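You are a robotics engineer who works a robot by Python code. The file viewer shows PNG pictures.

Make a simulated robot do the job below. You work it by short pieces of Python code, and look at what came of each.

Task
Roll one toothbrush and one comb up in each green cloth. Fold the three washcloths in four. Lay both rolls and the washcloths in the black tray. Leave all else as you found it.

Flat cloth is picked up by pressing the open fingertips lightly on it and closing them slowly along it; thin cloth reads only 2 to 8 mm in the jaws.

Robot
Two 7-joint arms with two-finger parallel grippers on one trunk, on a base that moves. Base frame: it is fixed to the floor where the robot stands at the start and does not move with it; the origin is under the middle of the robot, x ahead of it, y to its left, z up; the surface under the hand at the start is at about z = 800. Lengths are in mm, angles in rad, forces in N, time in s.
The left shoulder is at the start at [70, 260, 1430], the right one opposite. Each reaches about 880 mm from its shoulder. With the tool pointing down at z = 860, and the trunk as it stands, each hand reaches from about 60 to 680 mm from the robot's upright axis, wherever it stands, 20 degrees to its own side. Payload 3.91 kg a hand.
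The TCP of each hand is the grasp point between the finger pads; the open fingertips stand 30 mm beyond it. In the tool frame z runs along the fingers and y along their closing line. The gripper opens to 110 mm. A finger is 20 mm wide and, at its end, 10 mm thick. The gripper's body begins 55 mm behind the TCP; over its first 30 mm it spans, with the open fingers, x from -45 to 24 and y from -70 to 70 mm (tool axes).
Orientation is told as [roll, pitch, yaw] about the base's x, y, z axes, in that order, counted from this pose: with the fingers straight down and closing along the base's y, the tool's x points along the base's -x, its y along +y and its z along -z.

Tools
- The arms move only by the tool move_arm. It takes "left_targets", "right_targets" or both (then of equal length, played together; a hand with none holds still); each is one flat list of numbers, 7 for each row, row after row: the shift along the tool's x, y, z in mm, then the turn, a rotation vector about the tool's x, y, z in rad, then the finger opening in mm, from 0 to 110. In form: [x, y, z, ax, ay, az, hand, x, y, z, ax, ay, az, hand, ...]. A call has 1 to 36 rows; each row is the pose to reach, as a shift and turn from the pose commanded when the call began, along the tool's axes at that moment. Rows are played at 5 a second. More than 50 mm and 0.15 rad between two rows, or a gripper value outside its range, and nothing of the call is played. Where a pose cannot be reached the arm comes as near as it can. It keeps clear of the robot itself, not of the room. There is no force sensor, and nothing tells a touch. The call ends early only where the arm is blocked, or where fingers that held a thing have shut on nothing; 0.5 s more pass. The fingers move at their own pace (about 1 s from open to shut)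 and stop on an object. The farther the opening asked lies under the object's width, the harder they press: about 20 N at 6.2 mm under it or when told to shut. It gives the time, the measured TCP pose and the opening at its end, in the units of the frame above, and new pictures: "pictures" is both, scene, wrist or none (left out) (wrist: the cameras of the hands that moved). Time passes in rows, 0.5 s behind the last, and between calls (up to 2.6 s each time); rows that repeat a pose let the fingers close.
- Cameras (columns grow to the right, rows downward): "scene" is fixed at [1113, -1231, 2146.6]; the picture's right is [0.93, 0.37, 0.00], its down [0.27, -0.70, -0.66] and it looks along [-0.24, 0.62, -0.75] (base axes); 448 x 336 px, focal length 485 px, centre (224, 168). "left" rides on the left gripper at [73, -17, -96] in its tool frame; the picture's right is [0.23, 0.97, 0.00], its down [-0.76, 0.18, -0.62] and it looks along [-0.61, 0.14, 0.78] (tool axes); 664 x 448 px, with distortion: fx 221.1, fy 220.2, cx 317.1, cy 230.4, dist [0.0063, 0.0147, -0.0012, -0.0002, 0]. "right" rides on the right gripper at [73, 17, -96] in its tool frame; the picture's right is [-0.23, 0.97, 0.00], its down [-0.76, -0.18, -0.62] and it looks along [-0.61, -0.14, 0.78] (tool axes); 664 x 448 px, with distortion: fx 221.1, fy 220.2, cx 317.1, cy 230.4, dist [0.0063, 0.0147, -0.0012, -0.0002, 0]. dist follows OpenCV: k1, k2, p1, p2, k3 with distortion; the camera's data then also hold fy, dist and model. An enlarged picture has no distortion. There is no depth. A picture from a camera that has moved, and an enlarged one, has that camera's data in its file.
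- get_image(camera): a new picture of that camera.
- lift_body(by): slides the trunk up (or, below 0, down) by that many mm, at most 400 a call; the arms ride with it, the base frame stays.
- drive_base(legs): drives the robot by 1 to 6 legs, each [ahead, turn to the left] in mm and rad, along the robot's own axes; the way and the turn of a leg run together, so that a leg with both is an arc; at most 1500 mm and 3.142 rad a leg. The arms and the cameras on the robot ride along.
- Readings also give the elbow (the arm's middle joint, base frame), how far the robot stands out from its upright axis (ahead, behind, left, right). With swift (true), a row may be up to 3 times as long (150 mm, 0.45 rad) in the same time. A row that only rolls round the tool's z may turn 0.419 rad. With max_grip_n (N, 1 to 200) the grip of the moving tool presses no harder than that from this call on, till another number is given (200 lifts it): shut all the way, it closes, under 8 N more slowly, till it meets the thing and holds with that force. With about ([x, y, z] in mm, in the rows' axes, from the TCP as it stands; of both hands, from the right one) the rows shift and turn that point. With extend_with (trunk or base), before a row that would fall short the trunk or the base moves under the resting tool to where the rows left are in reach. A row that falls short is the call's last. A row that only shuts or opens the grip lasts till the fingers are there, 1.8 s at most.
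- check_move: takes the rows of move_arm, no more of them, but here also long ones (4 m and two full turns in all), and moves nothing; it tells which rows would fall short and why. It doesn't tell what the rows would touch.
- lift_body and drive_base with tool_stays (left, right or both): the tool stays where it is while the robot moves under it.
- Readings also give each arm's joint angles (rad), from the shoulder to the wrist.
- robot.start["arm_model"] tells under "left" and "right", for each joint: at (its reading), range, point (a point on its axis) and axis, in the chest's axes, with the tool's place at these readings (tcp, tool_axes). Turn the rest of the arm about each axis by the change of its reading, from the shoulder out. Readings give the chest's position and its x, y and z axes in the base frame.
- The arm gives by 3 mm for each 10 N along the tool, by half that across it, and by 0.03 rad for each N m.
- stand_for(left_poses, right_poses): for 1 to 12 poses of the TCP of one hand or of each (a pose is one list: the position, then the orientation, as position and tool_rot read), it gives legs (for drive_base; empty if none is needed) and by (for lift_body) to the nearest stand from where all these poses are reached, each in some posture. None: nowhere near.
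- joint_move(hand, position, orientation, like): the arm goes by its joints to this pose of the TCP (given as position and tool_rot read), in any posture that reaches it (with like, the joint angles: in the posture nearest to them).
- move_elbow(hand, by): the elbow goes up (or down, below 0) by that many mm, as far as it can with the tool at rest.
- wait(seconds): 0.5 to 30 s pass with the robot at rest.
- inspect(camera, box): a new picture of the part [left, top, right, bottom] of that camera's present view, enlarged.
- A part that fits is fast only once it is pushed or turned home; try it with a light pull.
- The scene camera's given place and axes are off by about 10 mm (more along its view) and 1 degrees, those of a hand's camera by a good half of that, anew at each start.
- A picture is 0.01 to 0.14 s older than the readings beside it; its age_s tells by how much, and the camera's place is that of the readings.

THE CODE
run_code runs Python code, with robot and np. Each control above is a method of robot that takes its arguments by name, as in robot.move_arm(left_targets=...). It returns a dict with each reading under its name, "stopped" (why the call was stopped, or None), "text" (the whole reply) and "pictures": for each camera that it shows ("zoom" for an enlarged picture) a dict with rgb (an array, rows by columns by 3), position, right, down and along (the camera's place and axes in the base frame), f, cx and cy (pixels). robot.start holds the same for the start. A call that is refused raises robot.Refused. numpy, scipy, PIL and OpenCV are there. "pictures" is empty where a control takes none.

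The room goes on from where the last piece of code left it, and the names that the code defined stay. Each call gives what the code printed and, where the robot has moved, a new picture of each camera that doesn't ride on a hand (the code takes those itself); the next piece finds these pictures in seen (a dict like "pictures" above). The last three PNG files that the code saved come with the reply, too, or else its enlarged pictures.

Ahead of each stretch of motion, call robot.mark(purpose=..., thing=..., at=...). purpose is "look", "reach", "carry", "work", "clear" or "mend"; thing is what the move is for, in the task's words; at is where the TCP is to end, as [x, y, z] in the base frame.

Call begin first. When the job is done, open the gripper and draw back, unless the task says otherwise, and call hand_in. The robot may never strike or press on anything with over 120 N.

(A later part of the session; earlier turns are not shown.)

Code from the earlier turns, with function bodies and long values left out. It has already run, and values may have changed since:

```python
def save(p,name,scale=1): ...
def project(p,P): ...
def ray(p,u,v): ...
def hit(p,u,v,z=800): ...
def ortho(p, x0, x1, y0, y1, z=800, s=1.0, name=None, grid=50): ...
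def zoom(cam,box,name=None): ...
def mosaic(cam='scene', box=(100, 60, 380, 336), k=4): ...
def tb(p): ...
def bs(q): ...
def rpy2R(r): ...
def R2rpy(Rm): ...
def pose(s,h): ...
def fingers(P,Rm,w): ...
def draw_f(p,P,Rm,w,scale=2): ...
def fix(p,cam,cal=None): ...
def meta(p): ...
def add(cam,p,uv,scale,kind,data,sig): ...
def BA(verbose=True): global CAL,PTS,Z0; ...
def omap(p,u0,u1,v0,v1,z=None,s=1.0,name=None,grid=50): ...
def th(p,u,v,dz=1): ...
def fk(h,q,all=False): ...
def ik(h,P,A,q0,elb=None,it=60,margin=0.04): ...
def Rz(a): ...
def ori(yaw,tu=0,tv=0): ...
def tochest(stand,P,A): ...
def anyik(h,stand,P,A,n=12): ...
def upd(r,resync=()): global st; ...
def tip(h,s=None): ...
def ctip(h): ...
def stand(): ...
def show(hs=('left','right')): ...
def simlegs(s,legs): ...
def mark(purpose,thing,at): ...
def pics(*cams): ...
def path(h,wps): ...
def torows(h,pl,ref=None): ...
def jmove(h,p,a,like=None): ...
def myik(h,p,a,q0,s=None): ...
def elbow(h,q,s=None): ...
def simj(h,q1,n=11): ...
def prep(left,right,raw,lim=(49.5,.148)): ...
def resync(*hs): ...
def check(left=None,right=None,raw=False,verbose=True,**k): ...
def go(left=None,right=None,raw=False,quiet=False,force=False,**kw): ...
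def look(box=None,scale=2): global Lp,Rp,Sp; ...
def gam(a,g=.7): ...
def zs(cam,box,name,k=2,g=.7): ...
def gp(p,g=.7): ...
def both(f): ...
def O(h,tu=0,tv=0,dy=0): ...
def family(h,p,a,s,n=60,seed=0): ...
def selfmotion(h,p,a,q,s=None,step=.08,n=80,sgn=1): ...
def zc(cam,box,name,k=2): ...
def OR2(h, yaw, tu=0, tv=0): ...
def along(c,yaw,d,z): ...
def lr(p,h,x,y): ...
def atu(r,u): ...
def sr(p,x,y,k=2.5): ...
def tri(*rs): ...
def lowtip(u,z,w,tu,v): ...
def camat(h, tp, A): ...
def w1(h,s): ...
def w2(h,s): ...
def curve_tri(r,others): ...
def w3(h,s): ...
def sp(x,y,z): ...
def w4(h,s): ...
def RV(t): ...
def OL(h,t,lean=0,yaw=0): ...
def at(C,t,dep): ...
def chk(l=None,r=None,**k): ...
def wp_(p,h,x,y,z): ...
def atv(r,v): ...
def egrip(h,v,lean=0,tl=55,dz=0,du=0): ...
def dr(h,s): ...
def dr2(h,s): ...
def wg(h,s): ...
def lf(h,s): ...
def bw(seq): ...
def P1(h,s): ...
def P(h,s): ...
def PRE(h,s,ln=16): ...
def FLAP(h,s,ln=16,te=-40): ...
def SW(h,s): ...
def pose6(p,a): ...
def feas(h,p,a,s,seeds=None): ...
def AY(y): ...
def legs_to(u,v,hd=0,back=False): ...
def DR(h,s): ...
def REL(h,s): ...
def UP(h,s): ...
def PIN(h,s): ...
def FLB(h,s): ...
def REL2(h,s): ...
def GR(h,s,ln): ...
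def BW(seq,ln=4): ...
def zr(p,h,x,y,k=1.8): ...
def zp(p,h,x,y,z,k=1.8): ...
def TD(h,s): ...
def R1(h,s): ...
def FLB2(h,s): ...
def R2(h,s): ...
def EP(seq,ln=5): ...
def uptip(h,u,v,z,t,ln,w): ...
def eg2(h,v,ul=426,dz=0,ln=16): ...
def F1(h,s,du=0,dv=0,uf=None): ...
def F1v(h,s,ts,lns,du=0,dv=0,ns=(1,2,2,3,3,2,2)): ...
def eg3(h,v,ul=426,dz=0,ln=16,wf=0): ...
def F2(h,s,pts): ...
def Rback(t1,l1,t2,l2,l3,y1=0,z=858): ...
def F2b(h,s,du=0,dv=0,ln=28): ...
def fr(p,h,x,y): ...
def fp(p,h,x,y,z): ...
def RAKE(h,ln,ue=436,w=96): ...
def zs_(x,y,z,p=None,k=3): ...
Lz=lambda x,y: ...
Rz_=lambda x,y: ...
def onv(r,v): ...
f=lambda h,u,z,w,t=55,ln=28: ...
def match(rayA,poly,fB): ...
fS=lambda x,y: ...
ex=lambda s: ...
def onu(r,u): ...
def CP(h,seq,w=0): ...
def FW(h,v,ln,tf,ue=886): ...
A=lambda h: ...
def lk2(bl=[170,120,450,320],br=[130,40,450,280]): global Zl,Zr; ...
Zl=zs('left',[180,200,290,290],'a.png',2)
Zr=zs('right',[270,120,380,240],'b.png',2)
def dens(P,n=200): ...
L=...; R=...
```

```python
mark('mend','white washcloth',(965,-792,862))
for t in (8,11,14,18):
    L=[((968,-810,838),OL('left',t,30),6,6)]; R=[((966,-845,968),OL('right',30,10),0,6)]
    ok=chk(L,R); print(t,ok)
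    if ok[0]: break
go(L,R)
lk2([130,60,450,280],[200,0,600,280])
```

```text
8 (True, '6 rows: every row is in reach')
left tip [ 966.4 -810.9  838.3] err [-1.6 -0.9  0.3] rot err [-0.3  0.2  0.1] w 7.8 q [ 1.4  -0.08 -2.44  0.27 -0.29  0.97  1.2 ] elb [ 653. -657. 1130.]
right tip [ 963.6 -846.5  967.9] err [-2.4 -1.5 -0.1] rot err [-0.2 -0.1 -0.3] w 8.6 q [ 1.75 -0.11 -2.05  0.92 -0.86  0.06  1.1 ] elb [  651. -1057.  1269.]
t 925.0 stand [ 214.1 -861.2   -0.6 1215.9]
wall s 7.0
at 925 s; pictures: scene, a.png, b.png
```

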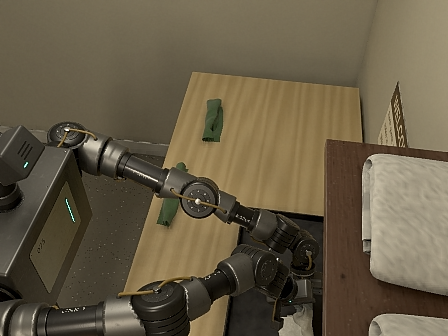

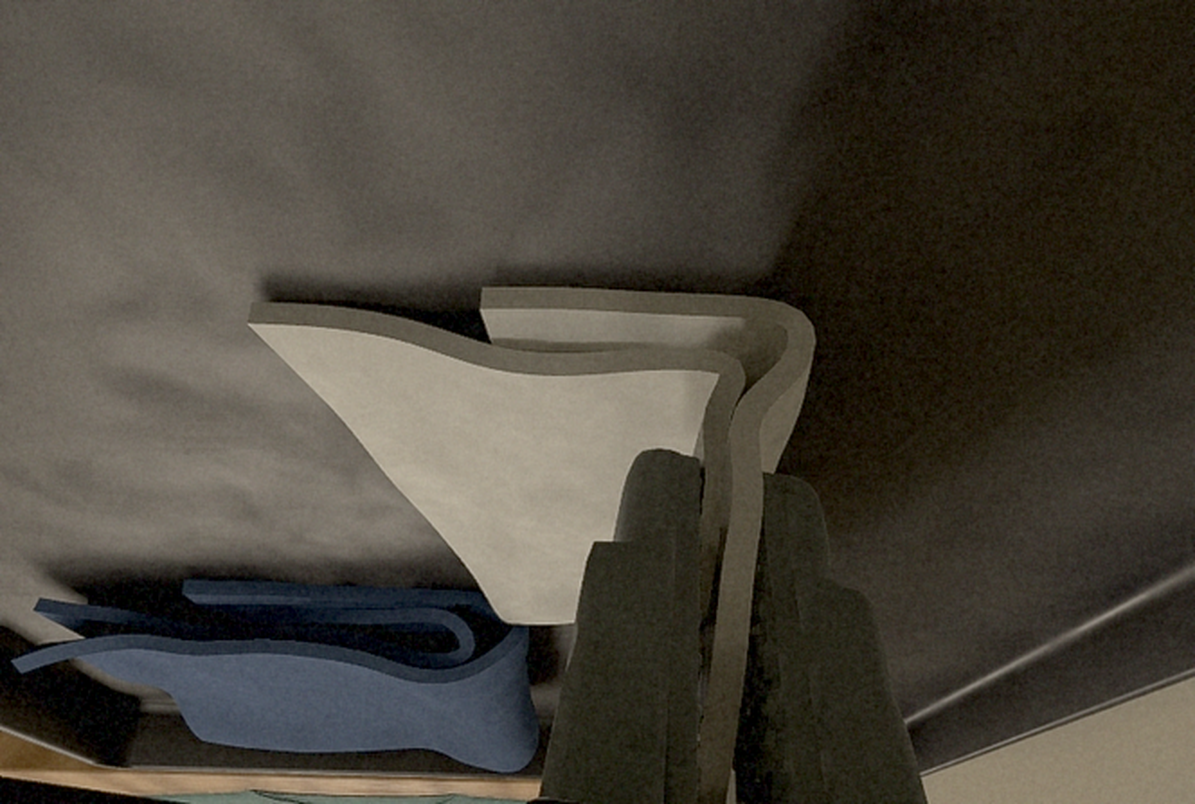

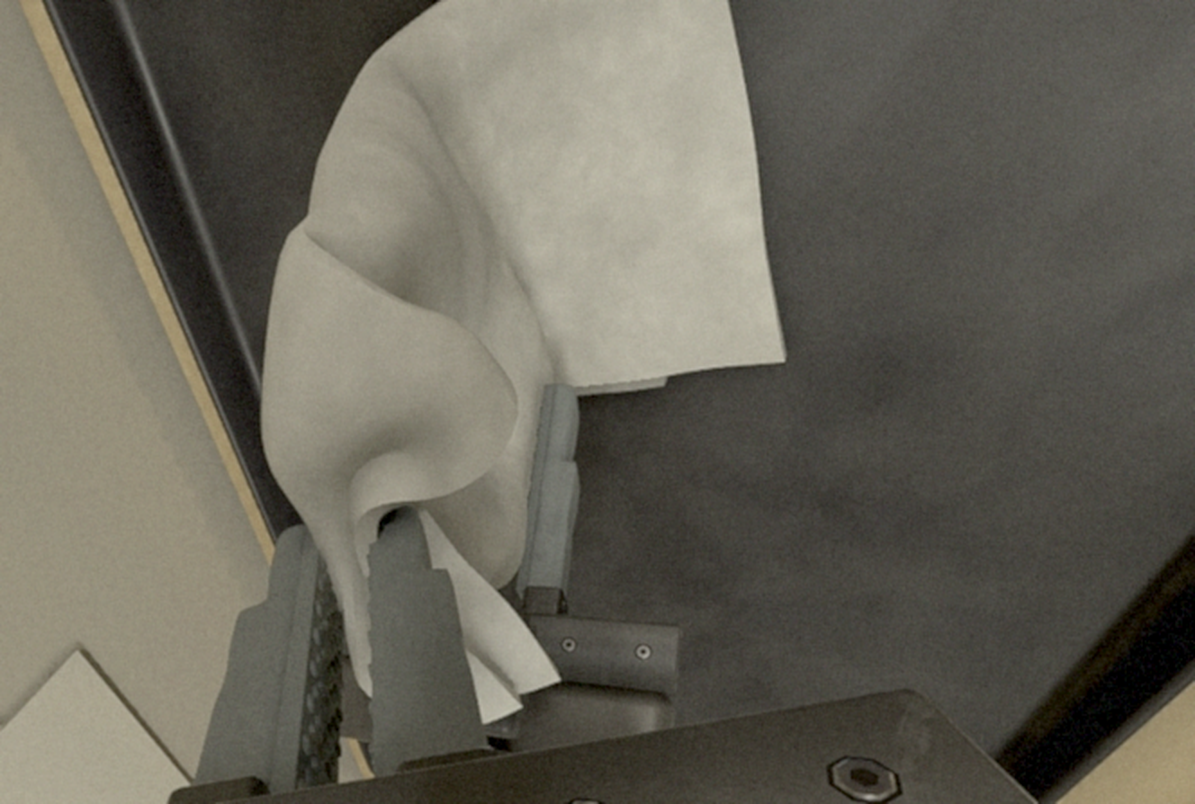

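```python
print('L3',tri(zr(Zl,'left',249,323),zr(Zr,'right',785,361)), 'L4',tri(zr(Zl,'left',482,308),zr(Zr,'right',667,386)))
print(zp(Zl,'left',500,622,815),zp(Zl,'left',500,622,820))
for x,y in [(600,305),(740,305),(790,320),(800,350),(760,410),(740,440)]: print(onv(zr(Zl,'left',x,y),-797))
for x,y in [(600,362),(700,360),(730,375),(715,440)]: print(onv(zr(Zl,'left',x,y),-805))
print('blue',[zp(Zl,'left',x,y,z) for x,y,z in [(18,668,825),(38,608,810),(185,598,806),(525,630,825)]])
```

```text
L3 (array([ 890.3, -810.3,  809.8]), [0.1, 0.1]) L4 (array([ 926.6, -800.8,  809.1]), [0.3, 0.3])
[ 926.7 -928.6  815. ] [ 927.4 -914.9  820. ]
[ 945.2 -797.   809. ]
[ 968.1 -797.   805.2]
[ 976.6 -797.   807. ]
[ 978.  -797.   812.9]
[ 970.8 -797.   825.4]
[ 967.3 -797.   831.3]
[ 946.  -805.   813.6]
[ 963.  -805.   810.8]
[ 968.2 -805.   813.1]
[ 965.3 -805.   826.4]
blue [array([ 782.4, -966.6,  825. ]), array([ 790.8, -953. ,  810. ]), array([ 832. , -947.8,  806. ]), array([ 934.7, -906.5,  825. ])]
at 925 s; pictures: none, as the robot has not moved
```

```python
def neartip(h,u,v,z,t,ln,w):
    c=np.array([np.cos(np.radians(t)),np.sin(np.radians(t))]); zc_=z+10*np.sin(np.radians(ln))*c[0]
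    return ((u+c[0]*w/2,v,zc_+c[1]*w/2),OL(h,t,ln),w)
for t in (-2,0,2,4):
    L=[((960,-810,840),OL('left',6,30),40,2),((942,-818,836),OL('left',t,31),86,3),neartip('left',901,-822,805,t,31,86)+(3,),neartip('left',901,-822,805,t,31,54)+(6,)]
    print(t,chk(L,None))
```

```text
-2 (False, '14 rows: left hand would fall short: row 5, 6, 7, 8, 9, 10, 11, 12, 13 (row 5: joint 3 at its end (1 is at the shoulder); short by 4.0 mm and 0.035 rad; another posture of the arm reaches the last pose; with extend_with the robot looks for a place from which the rows are in reach)')
0 (False, '14 rows: left hand would fall short: row 7, 8, 9, 10, 11 (row 7: joint 3 at its end (1 is at the shoulder); short by 13.0 mm and 0.0 rad; another posture of the arm reaches the last pose; with extend_with the robot looks for a place from which the rows are in reach)')
2 (True, '14 rows: every row is in reach')
4 (True, '14 rows: every row is in reach')
at 925 s; pictures: scene
```

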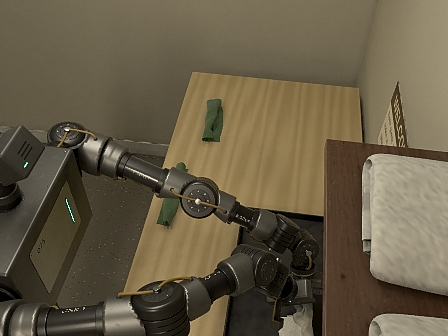

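```python
mark('mend','white washcloth',(944,-807,838))
t=2
L=[((962,-810,839),OL('left',6,30),40,2),((945,-818,834),OL('left',t,31),88,3),neartip('left',902,-822,805.3,t,31,88)+(4,)]
go(L,None,max_grip_n=12)
lk2([130,60,450,280],[200,0,600,280])
```

```text
9 rows: left hand would fall short: row 9 (row 9: joint 3 at its end (1 is at the shoulder); short by 7.0 mm and 0.0 rad; the last pose is in reach with the trunk moved by -50.0 mm; with extend_with the robot looks for a place from which the rows are in reach)
Traceback (most recent call last):
  File "code417", line 4, in <module>
    go(L,None,max_grip_n=12)
    ~~^^^^^^^^^^^^^^^^^^^^^^
  File "code25", line 16, in go
    check(pls.get('left'),pls.get('right'),True); raise RuntimeError('not in reach, nothing moved')
                                                  ^^^^^^^^^^^^^^^^^^^^^^^^^^^^^^^^^^^^^^^^^^^^^^^^^
RuntimeError: not in reach, nothing moved
at 925 s; pictures: scene
```

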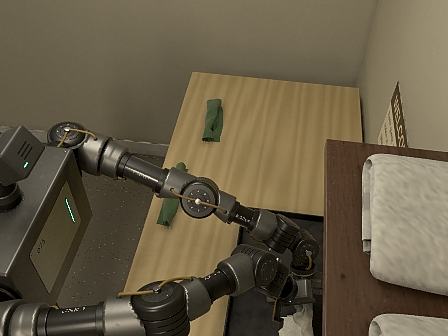

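```python
r=robot.lift_body(by=-50,tool_stays='both'); upd(r)
t=1
L=[((962,-810,839),OL('left',6,30),40,2),((945,-818,834),OL('left',t,31),88,3),neartip('left',902,-822,805.3,t,31,88)+(4,)]
if not chk(L)[0]:
    t=2.5; L=[((962,-810,839),OL('left',6,30),40,2),((945,-818,834),OL('left',t,31),88,3),neartip('left',902,-822,805.3,t,31,88)+(4,)]
print(t)
go(L,None,max_grip_n=12)
lk2([130,60,450,280],[200,0,600,280])
```

```text
1
left tip [ 943.8 -823.3  813.4] err [-2.2 -1.3  2.2] rot err [-0.1  0.2 -0. ] w 87.6 q [ 1.46 -0.09 -2.42  0.32 -0.39  1.06  1.22] elb [ 656. -659. 1103.]
t 928.4 stand [ 213.6 -861.3   -0.6 1167.5]
wall s 7.6
at 928 s; pictures: scene, a.png, b.png
```

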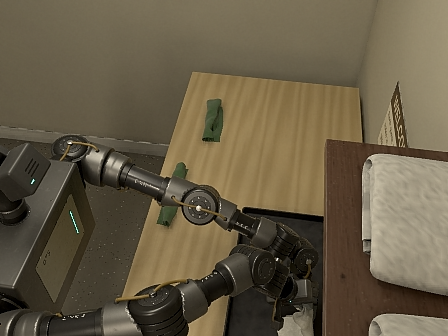

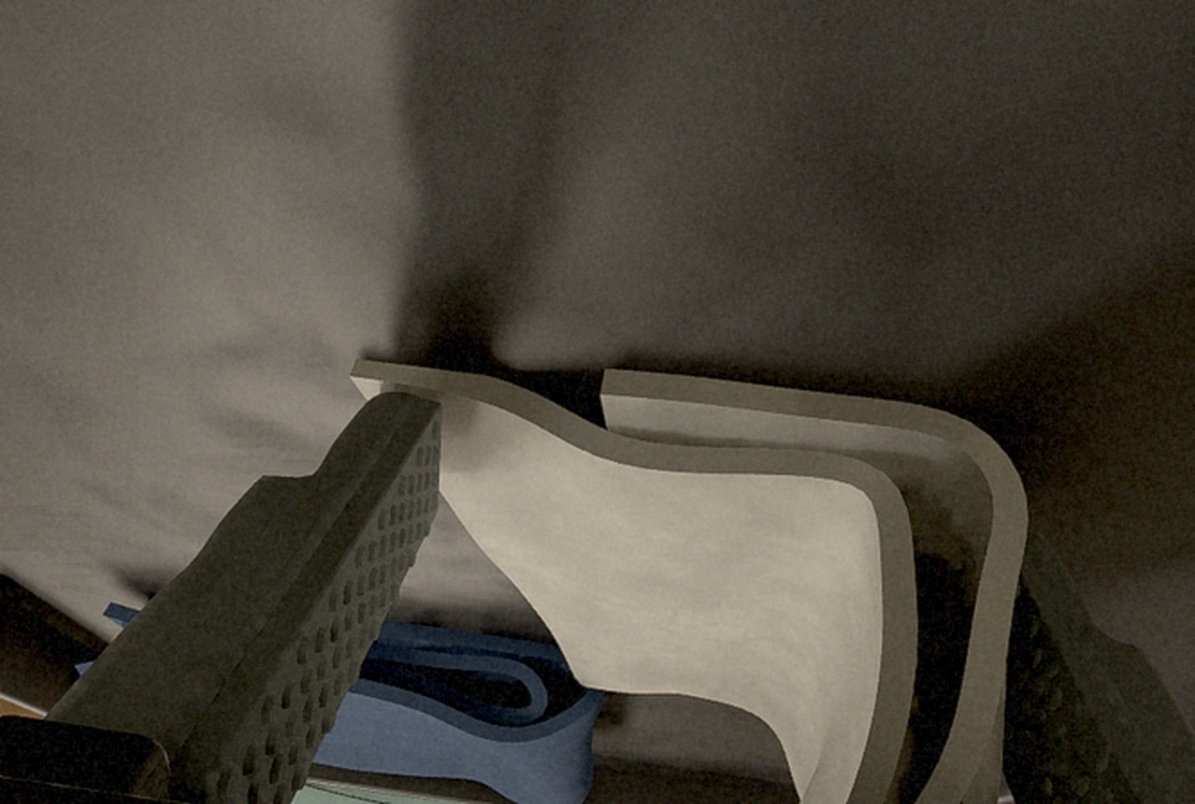

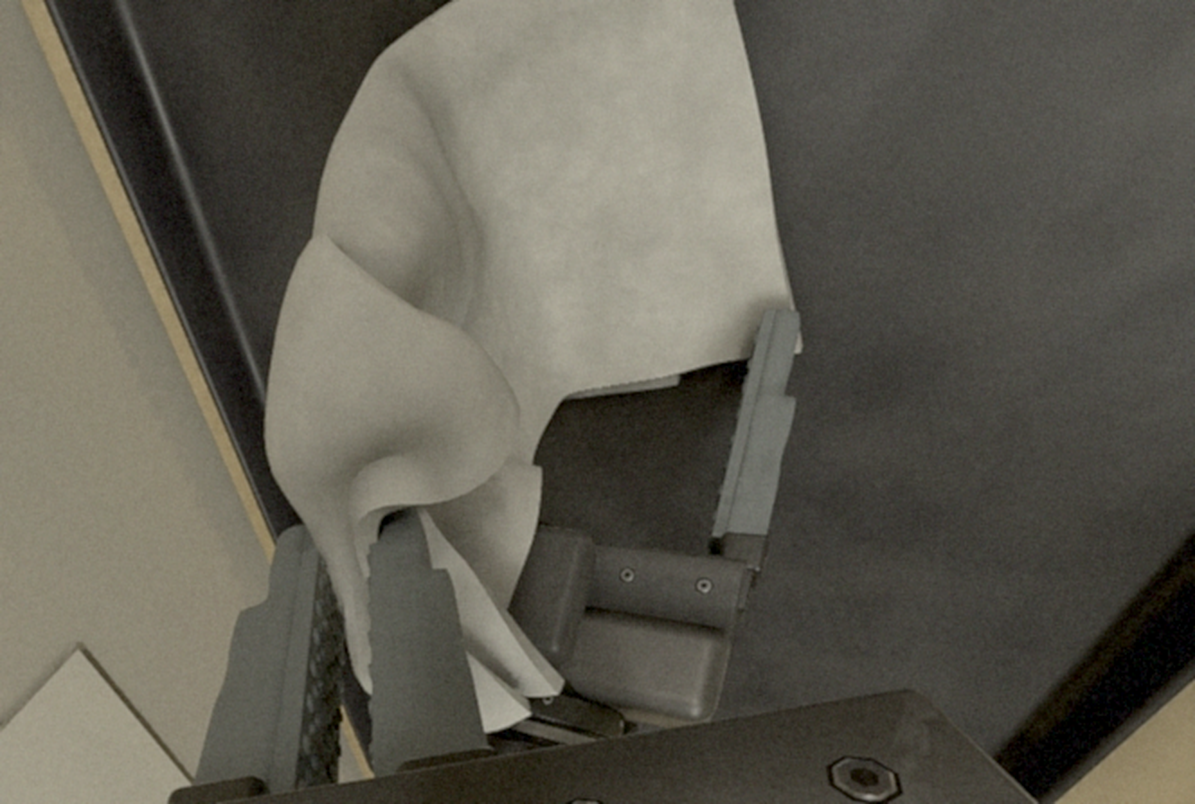

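```python
L=[neartip('left',902,-822,805.8,1,31,54)+(9,)]
go(L,None)
lk2([130,60,450,280],[200,0,600,280])
```

```text
left tip [ 926.6 -823.   812.9] err [-2.4 -1.   1.5] rot err [-0.2  0.2  0.1] w 52.0 q [ 1.53  0.01 -2.27  0.59 -0.52  0.86  1.12] elb [ 664. -625. 1132.]
t 931.3 stand [ 213.5 -861.2   -0.6 1167.4]
wall s 11.4
at 932 s; pictures: scene, a.png, b.png
```

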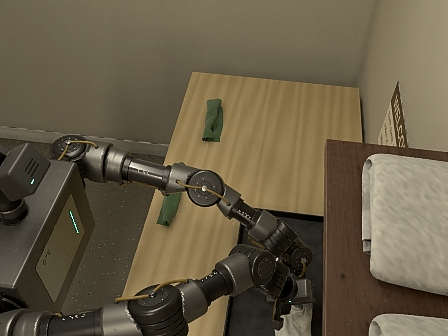

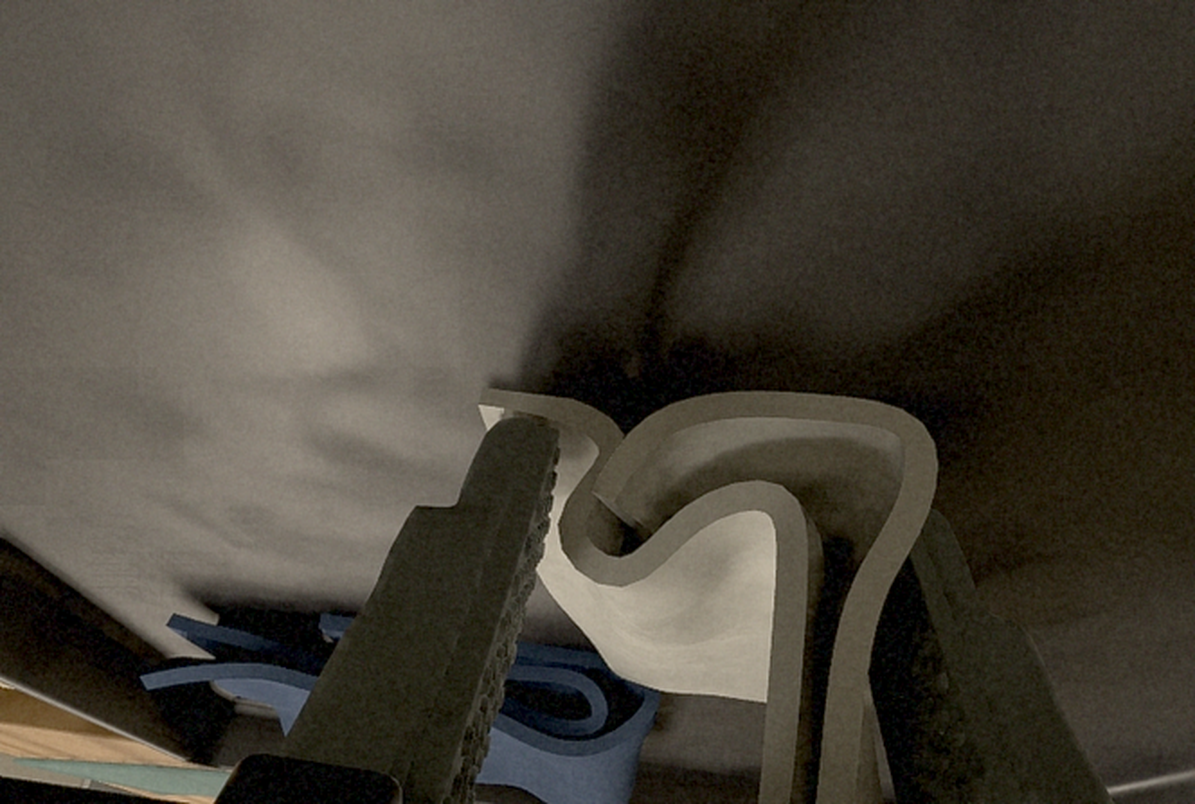

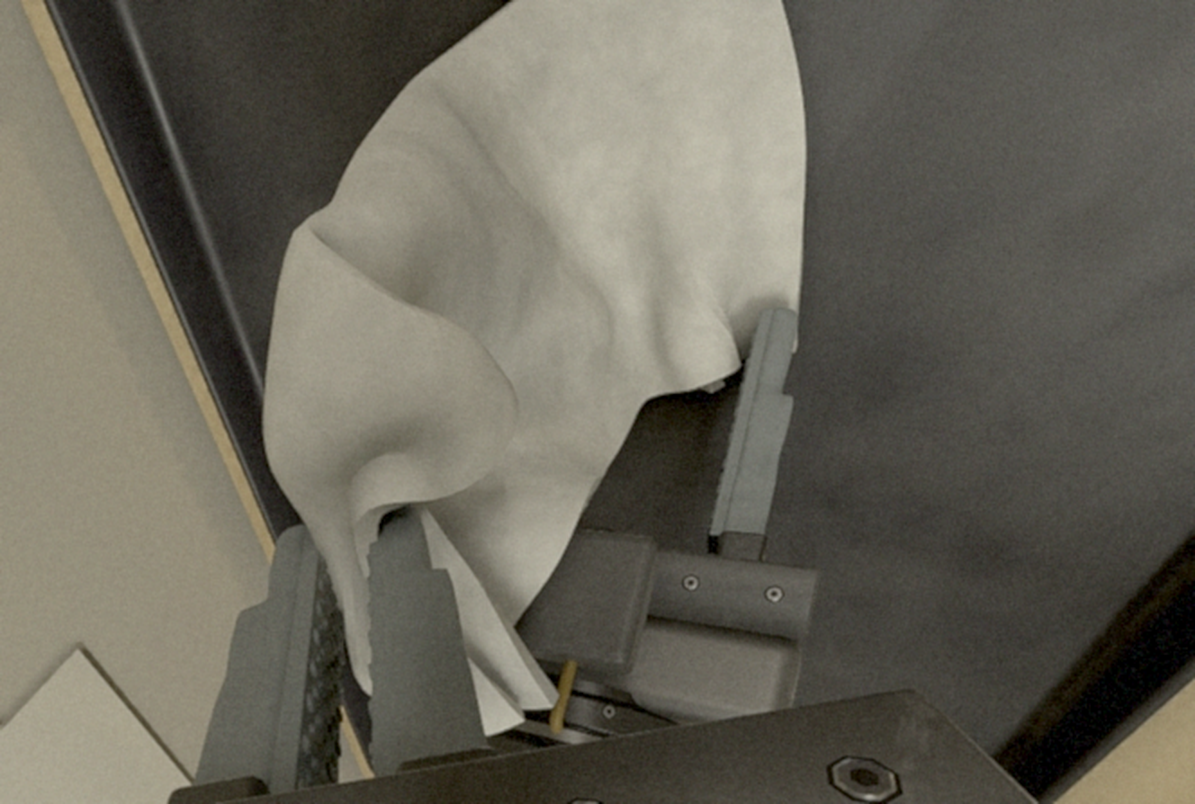

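```python
mark('mend','white washcloth',(895,-845,1105))
rp=((966,-845,968),OL('right',30,10),0)
L=[neartip('left',902,-822,806.3,1,31,84)+(4,),((942,-810,832),OL('left',4,31),90,2),((915,-740,845),OL('left',10,26),94,3),((885,-715,850),OL('left',12,26),96,3),((885,-715,850),OL('left',12,26),96,4)]
R=[rp+(4,),rp+(2,),((960,-845,985),OL('right',28,10),0,3),((935,-845,1030),OL('right',22,10),0,3),((905,-845,1075),OL('right',15,10),0,4)]
print(chk(L,R))
R2=[((905,-845,1075),OL('right',15,10),0,5),((850,-845,1003),OL('right',15,10),0,5),((800,-845,935),OL('right',10,10),0,5),((830,-845,885),OL('right',0,10),0,5),((875,-845,828),OL('right',-8,10),0,5)]
print(chk(None,R2))
```

```text
(True, '16 rows: every row is in reach')
(False, '25 rows: right hand would fall short: row 25 (row 25: joint 3 at its end (1 is at the shoulder); short by 14.0 mm and 0.017 rad; another posture of the arm reaches the last pose; with extend_with the robot looks for a place from which the rows are in reach)')
at 932 s; pictures: scene
```

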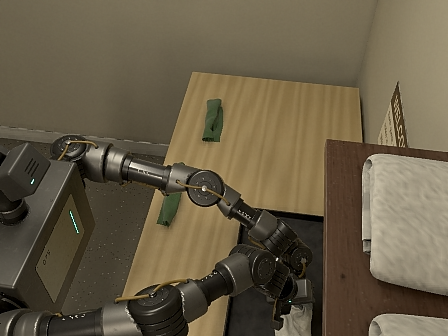

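```python
go(L,R)
lk2([130,100,470,330],[200,0,600,280])
Sp=zs('scene',[215,270,315,336],'c.png',2.5)
```

```text
left tip [ 883.4 -715.9  850.4] err [-1.6 -0.9  0.4] rot err [-0.  -0.1 -0.3] w 95.7 q [ 1.75  0.44 -2.19  1.36 -0.55  0.34  1.05] elb [ 639. -468. 1209.]
right tip [ 901.9 -845.  1074.8] err [-3.1 -0.  -0.2] rot err [-0.3 -0.2 -0.3] w 8.3 q [ 2.04 -0.21 -2.04  0.72 -1.21  0.61  1.01] elb [  614. -1021.  1316.]
t 935.3 stand [ 214.1 -861.1   -0.6 1164.1]
wall s 16.1
at 937 s; pictures: scene, a.png, b.png, c.png
```

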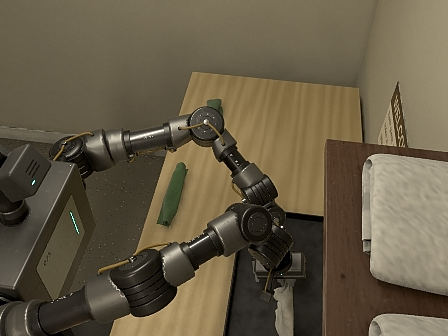

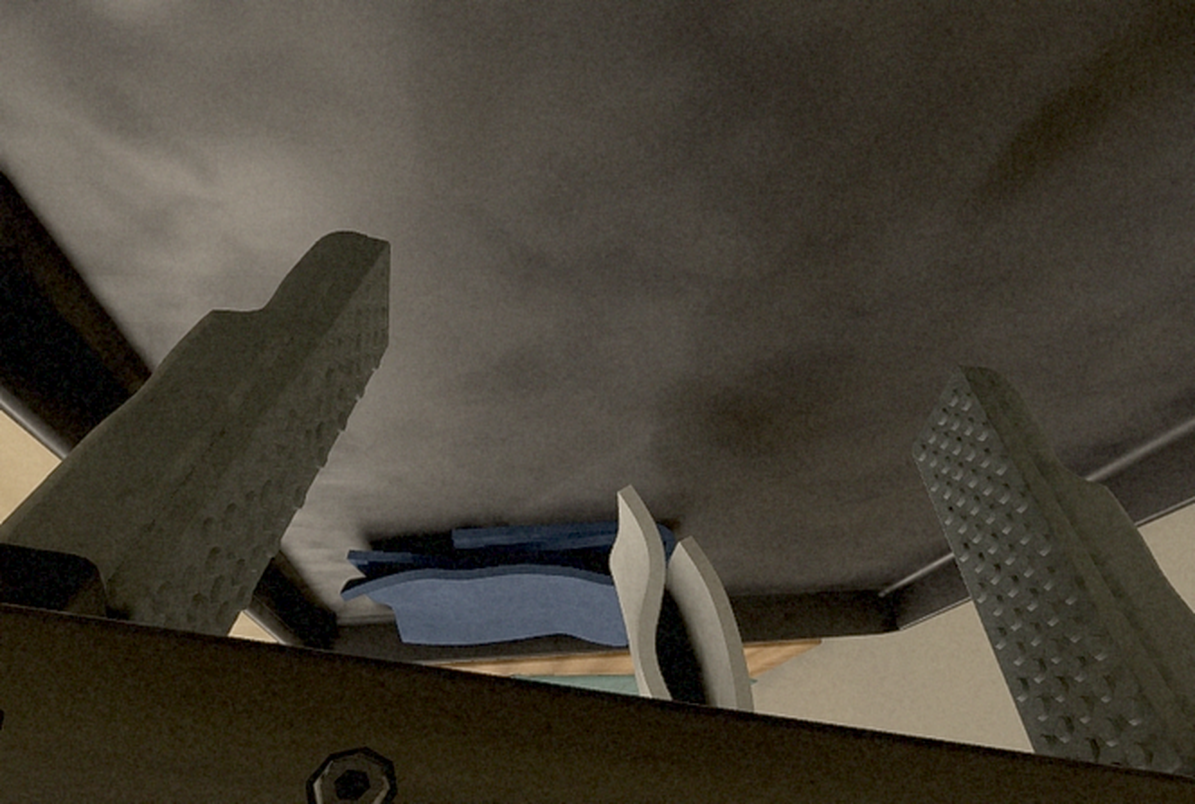

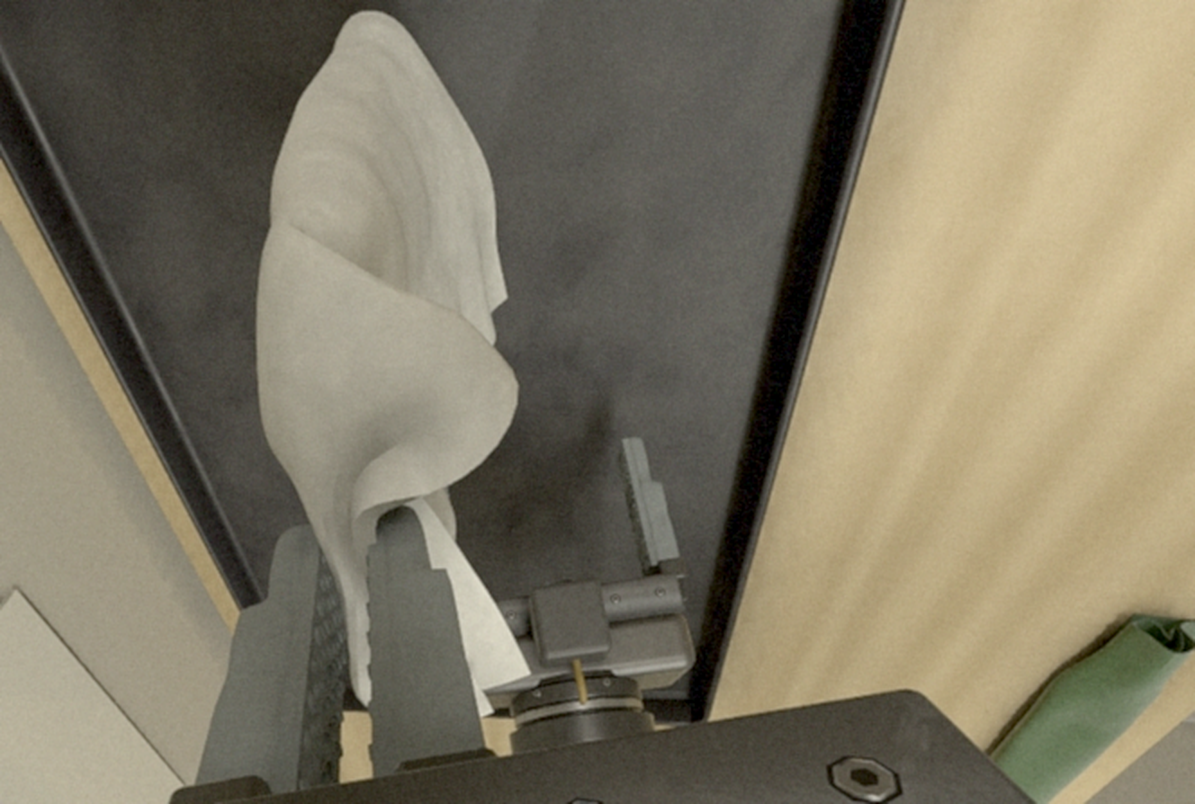

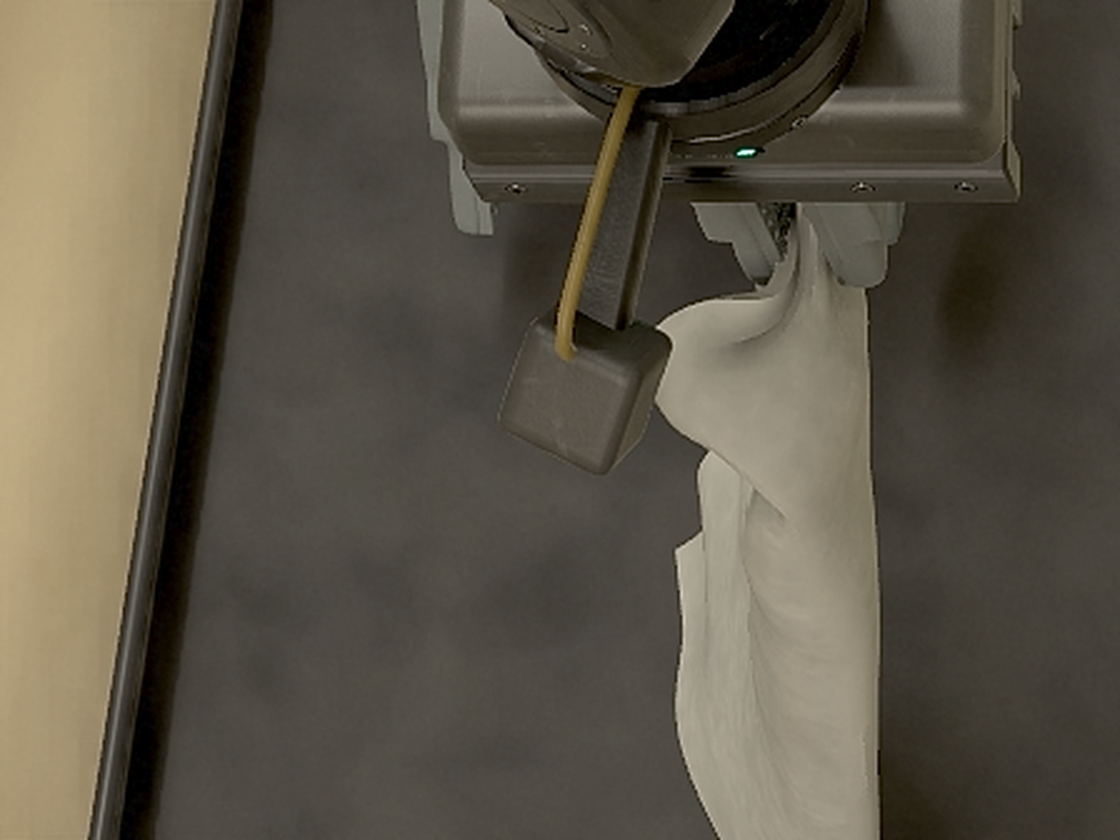

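```python
print('L3',tri(zr(Zl,'left',622,490),zr(Zr,'right',507,298),zr(Sp,'scene',676,548,2.5)))
for x,y in [(626,488),(645,525),(660,570),(656,620),(652,660),(665,700)]: print('L3',onv(zr(Zl,'left',x,y),-805))
for x,y in [(685,540),(712,585),(735,640),(745,705)]: print('L4',onv(zr(Zl,'left',x,y),-800))
Zl=zs('left',[270,210,380,310],'a.png',2)
Sp=zs('scene',[255,285,315,336],'c.png',2.5)
```

```text
L3 (array([ 890.2, -804. ,  839.3]), [1.6, 0.7, 1.0])
L3 [ 889.9 -805.   838.2]
L3 [ 894.4 -805.   849.4]
L3 [ 897.4 -805.   862.6]
L3 [ 894.9 -805.   876.2]
L3 [ 892.8 -805.   886.5]
L3 [ 895.2 -805.   896.7]
L4 [ 904.  -800.   855.8]
L4 [ 910.  -800.   868.7]
L4 [ 914.3 -800.   883.6]
L4 [ 914.6 -800.   900. ]
at 937 s; pictures: a.png, c.png
```

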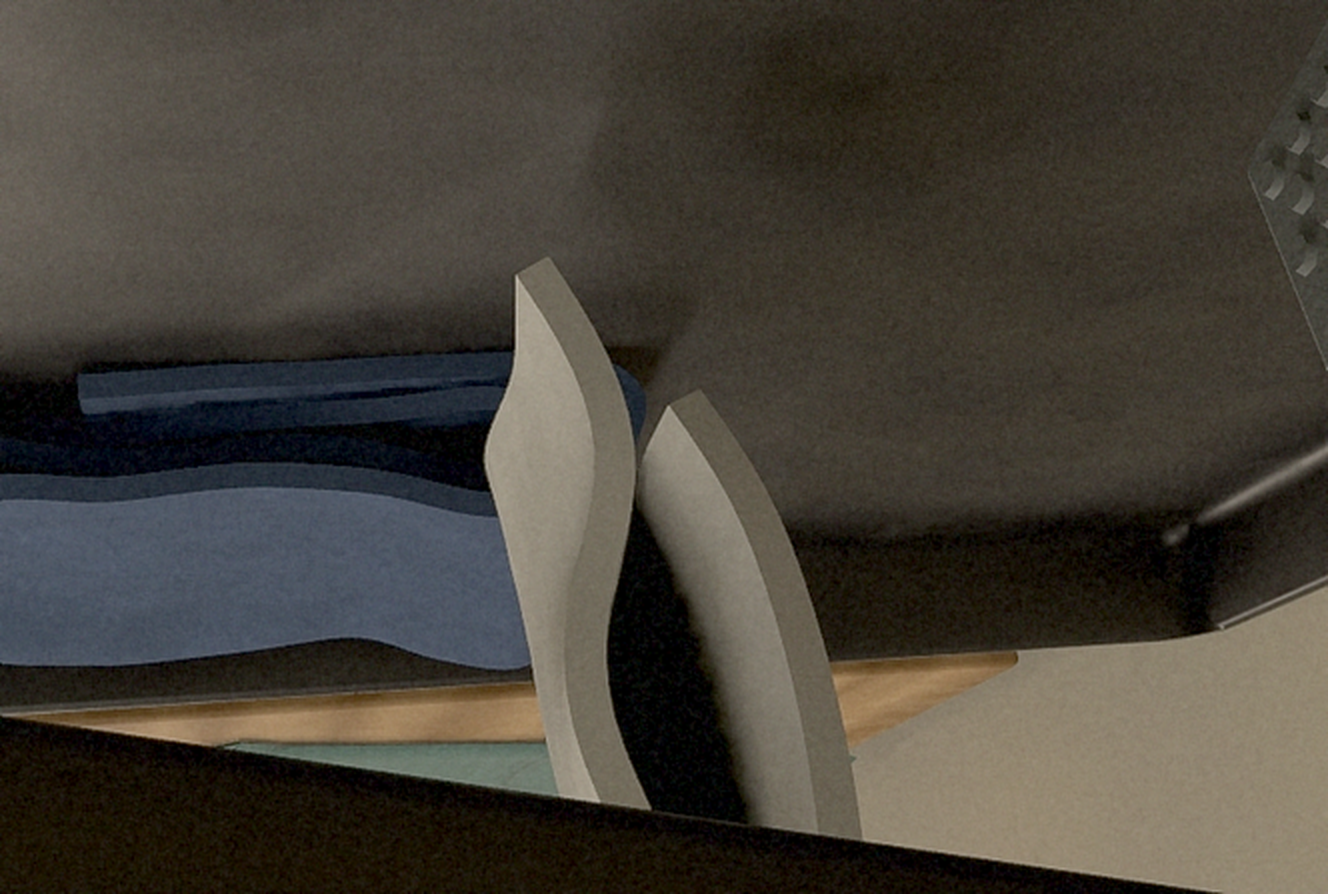

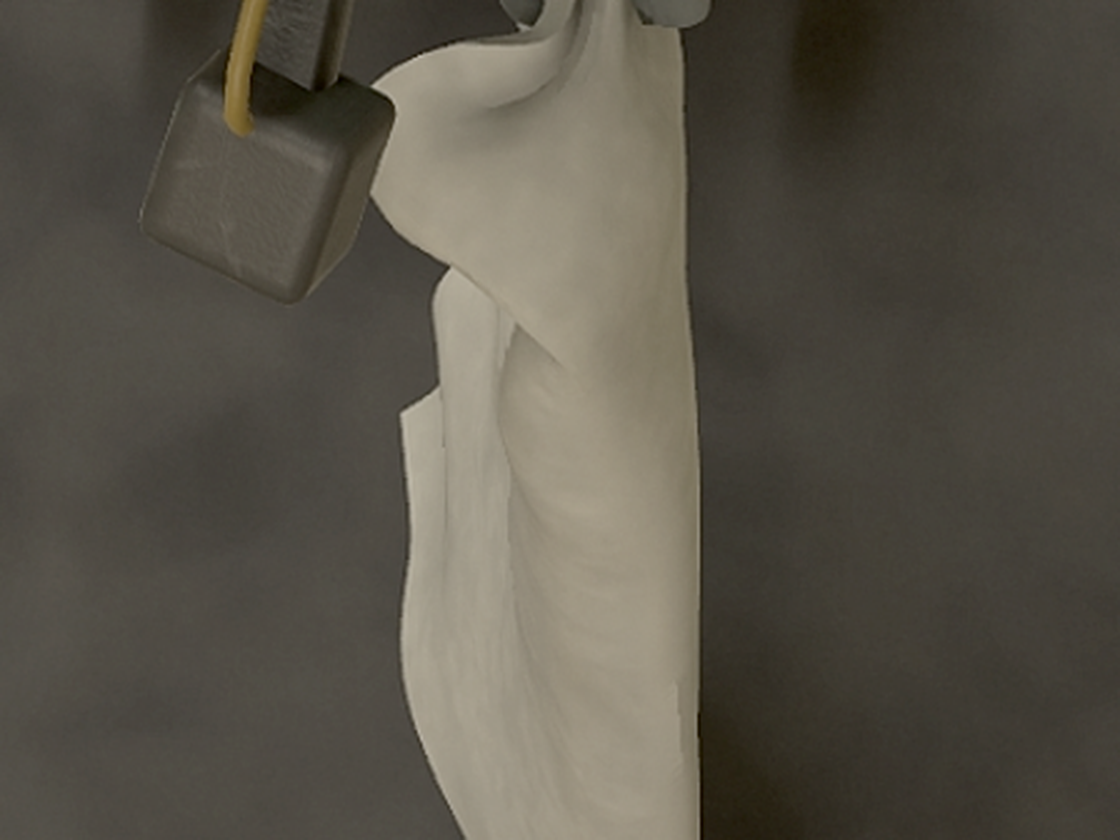

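```python
print(onv(zr(Zl,'left',490,440,2),-915),onv(zr(Zl,'left',490,440,2),-870))
mark('mend','white washcloth',(870,-845,1045))
R=[((965,-845,1066),OL('right',20,10),0,3),((972,-845,1048),OL('right',22,10),0,2),((925,-845,1033),OL('right',22,10),0,2),((875,-845,1018),OL('right',22,10),0,2)]
go(None,R)
lk2([200,130,480,330],[200,0,600,280])
```

```text
[ 903.9 -915.   824.6] [ 896.2 -870.   838.3]
right tip [ 872.3 -846.  1018.2] err [-2.7 -1.   0.2] rot err [-0.4 -0.  -0.2] w 8.1 q [ 1.99 -0.02 -1.91  1.26 -1.09  0.18  1.31] elb [  631. -1091.  1309.]
t 939.7 stand [ 213.9 -861.4   -0.6 1166. ]
wall s 8.9
at 941 s; pictures: scene, a.png, b.png
```

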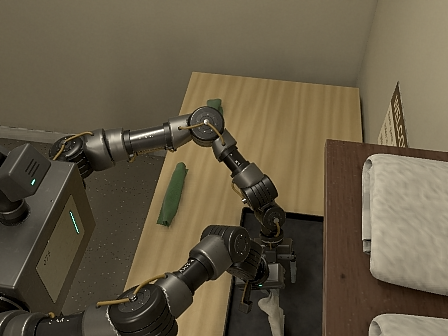

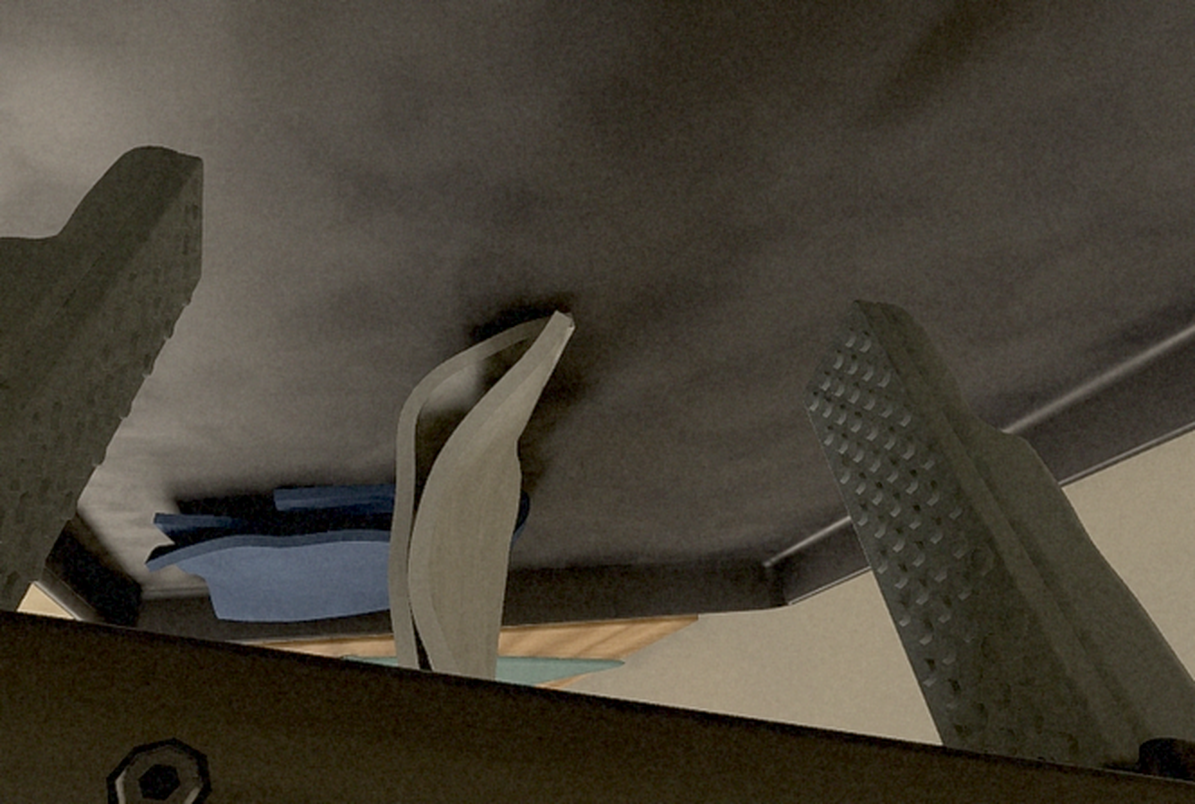

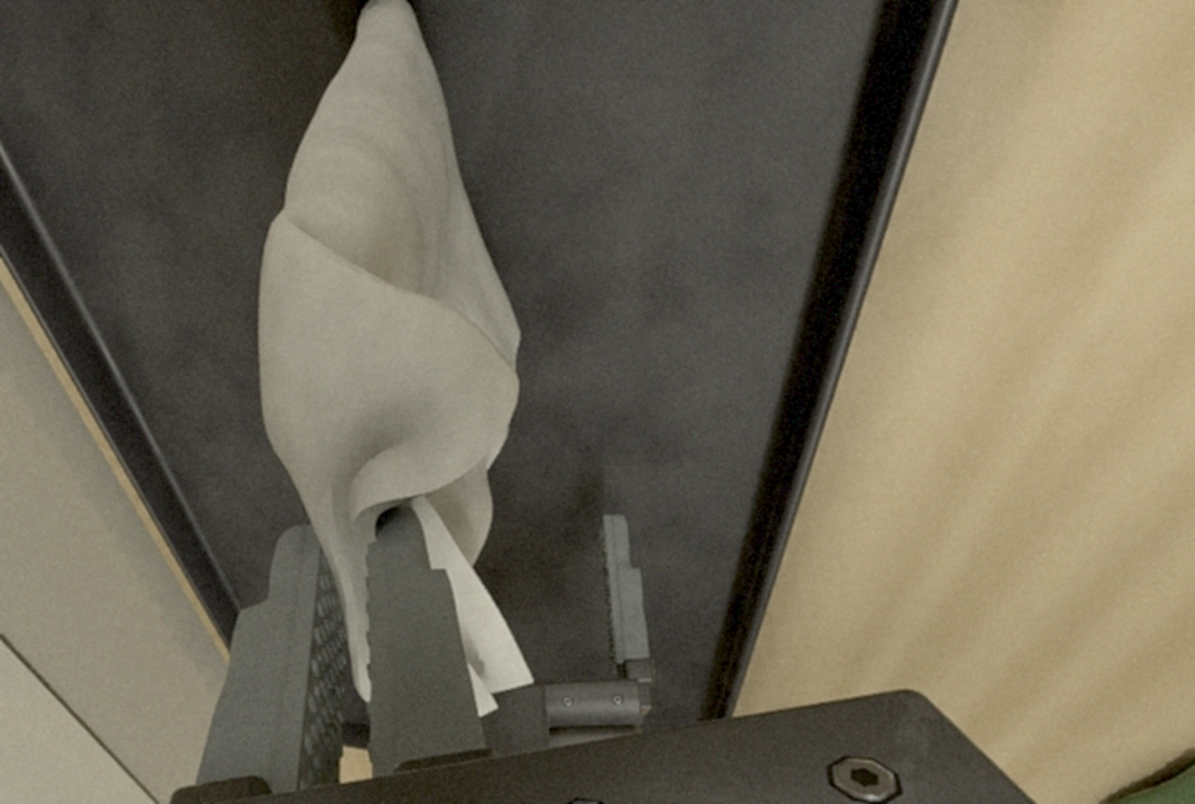

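```python
mark('mend','white washcloth',(805,-845,965))
R=[((835,-845,992),OL('right',20,10),0,3),((808,-845,940),OL('right',12,10),0,4)]
go(None,R)
lk2([170,130,450,330],[130,0,530,280])
```

```text
right tip [ 805.9 -845.9  939.4] err [-2.1 -0.9 -0.6] rot err [-0.2  0.1 -0.3] w 8.1 q [ 1.88  0.03 -1.89  1.44 -1.1   0.16  1.44] elb [  645. -1107.  1271.]
t 942.7 stand [ 214.3 -861.2   -0.6 1166.1]
wall s 6.3
at 943 s; pictures: scene, a.png, b.png
```

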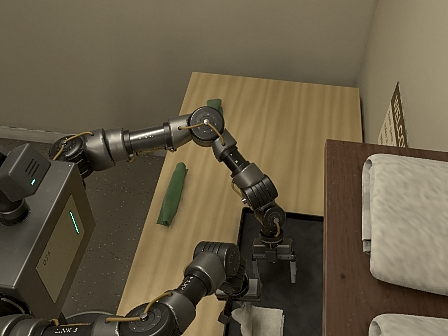

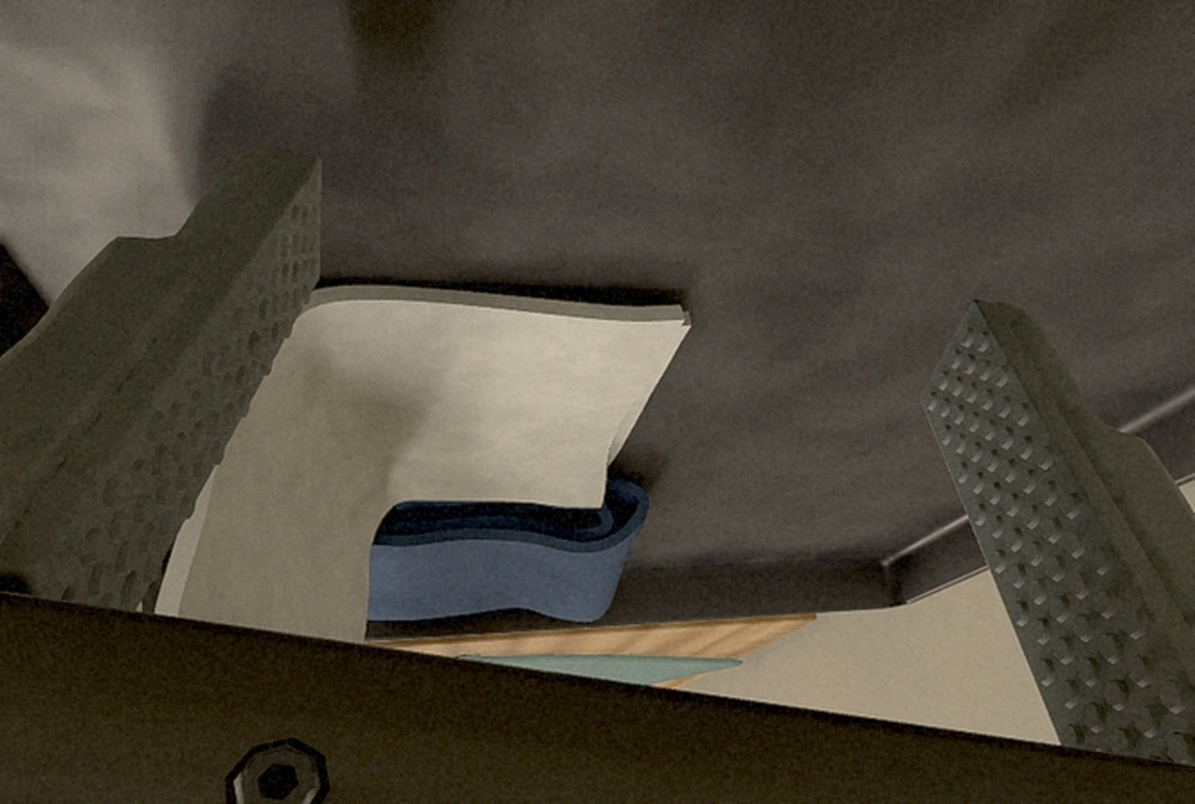

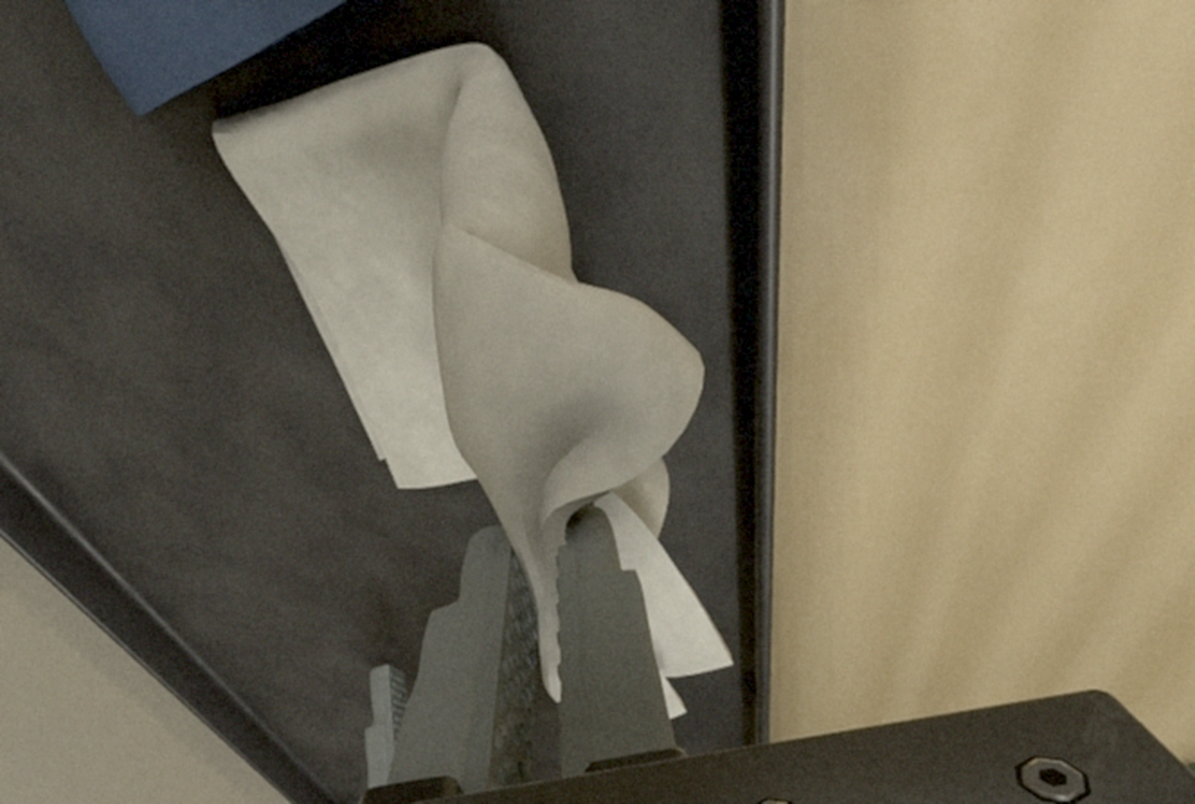

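```python
print('open upper',tri(zr(Zl,'left',690,324),zr(Zr,'right',398,488)),'lower',zp(Zr,'right',380,459,806),zp(Zl,'left',684,306,805))
print('closed',tri(zr(Zl,'left',603,506),zr(Zr,'right',215,132)))
print('closed side',[zp(Zr,'right',x,y,815) for x,y in [(300,98),(400,60),(480,43)]])
print('open side',[zp(Zl,'left',x,y,812) for x,y in [(600,320),(480,308),(380,299),(320,305)]])
Sp=zs('scene',[205,280,305,336],'c.png',2.5)
print(tri(zr(Zr,'right',733,664),zr(Sp,'scene',175,430,2.5)))
```

```text
open upper (array([ 913.4, -788.4,  814. ]), [0.5, 0.5]) lower [ 919.7 -799.3  806. ] [ 915.2 -795.2  805. ]
closed (array([ 913.6, -919.2,  818.4]), [0.6, 0.6])
closed side [array([ 883.6, -920.5,  815. ]), array([ 850.5, -921.7,  815. ]), array([ 827.2, -920.1,  815. ])]
open side [array([ 891.6, -790.8,  812. ]), array([ 862.2, -785.8,  812. ]), array([ 839.7, -782.5,  812. ]), array([ 826.5, -785.5,  812. ])]
(array([ 753.9, -879.5, 1004.2]), [12.1, 12.1])
at 943 s; pictures: c.png
```

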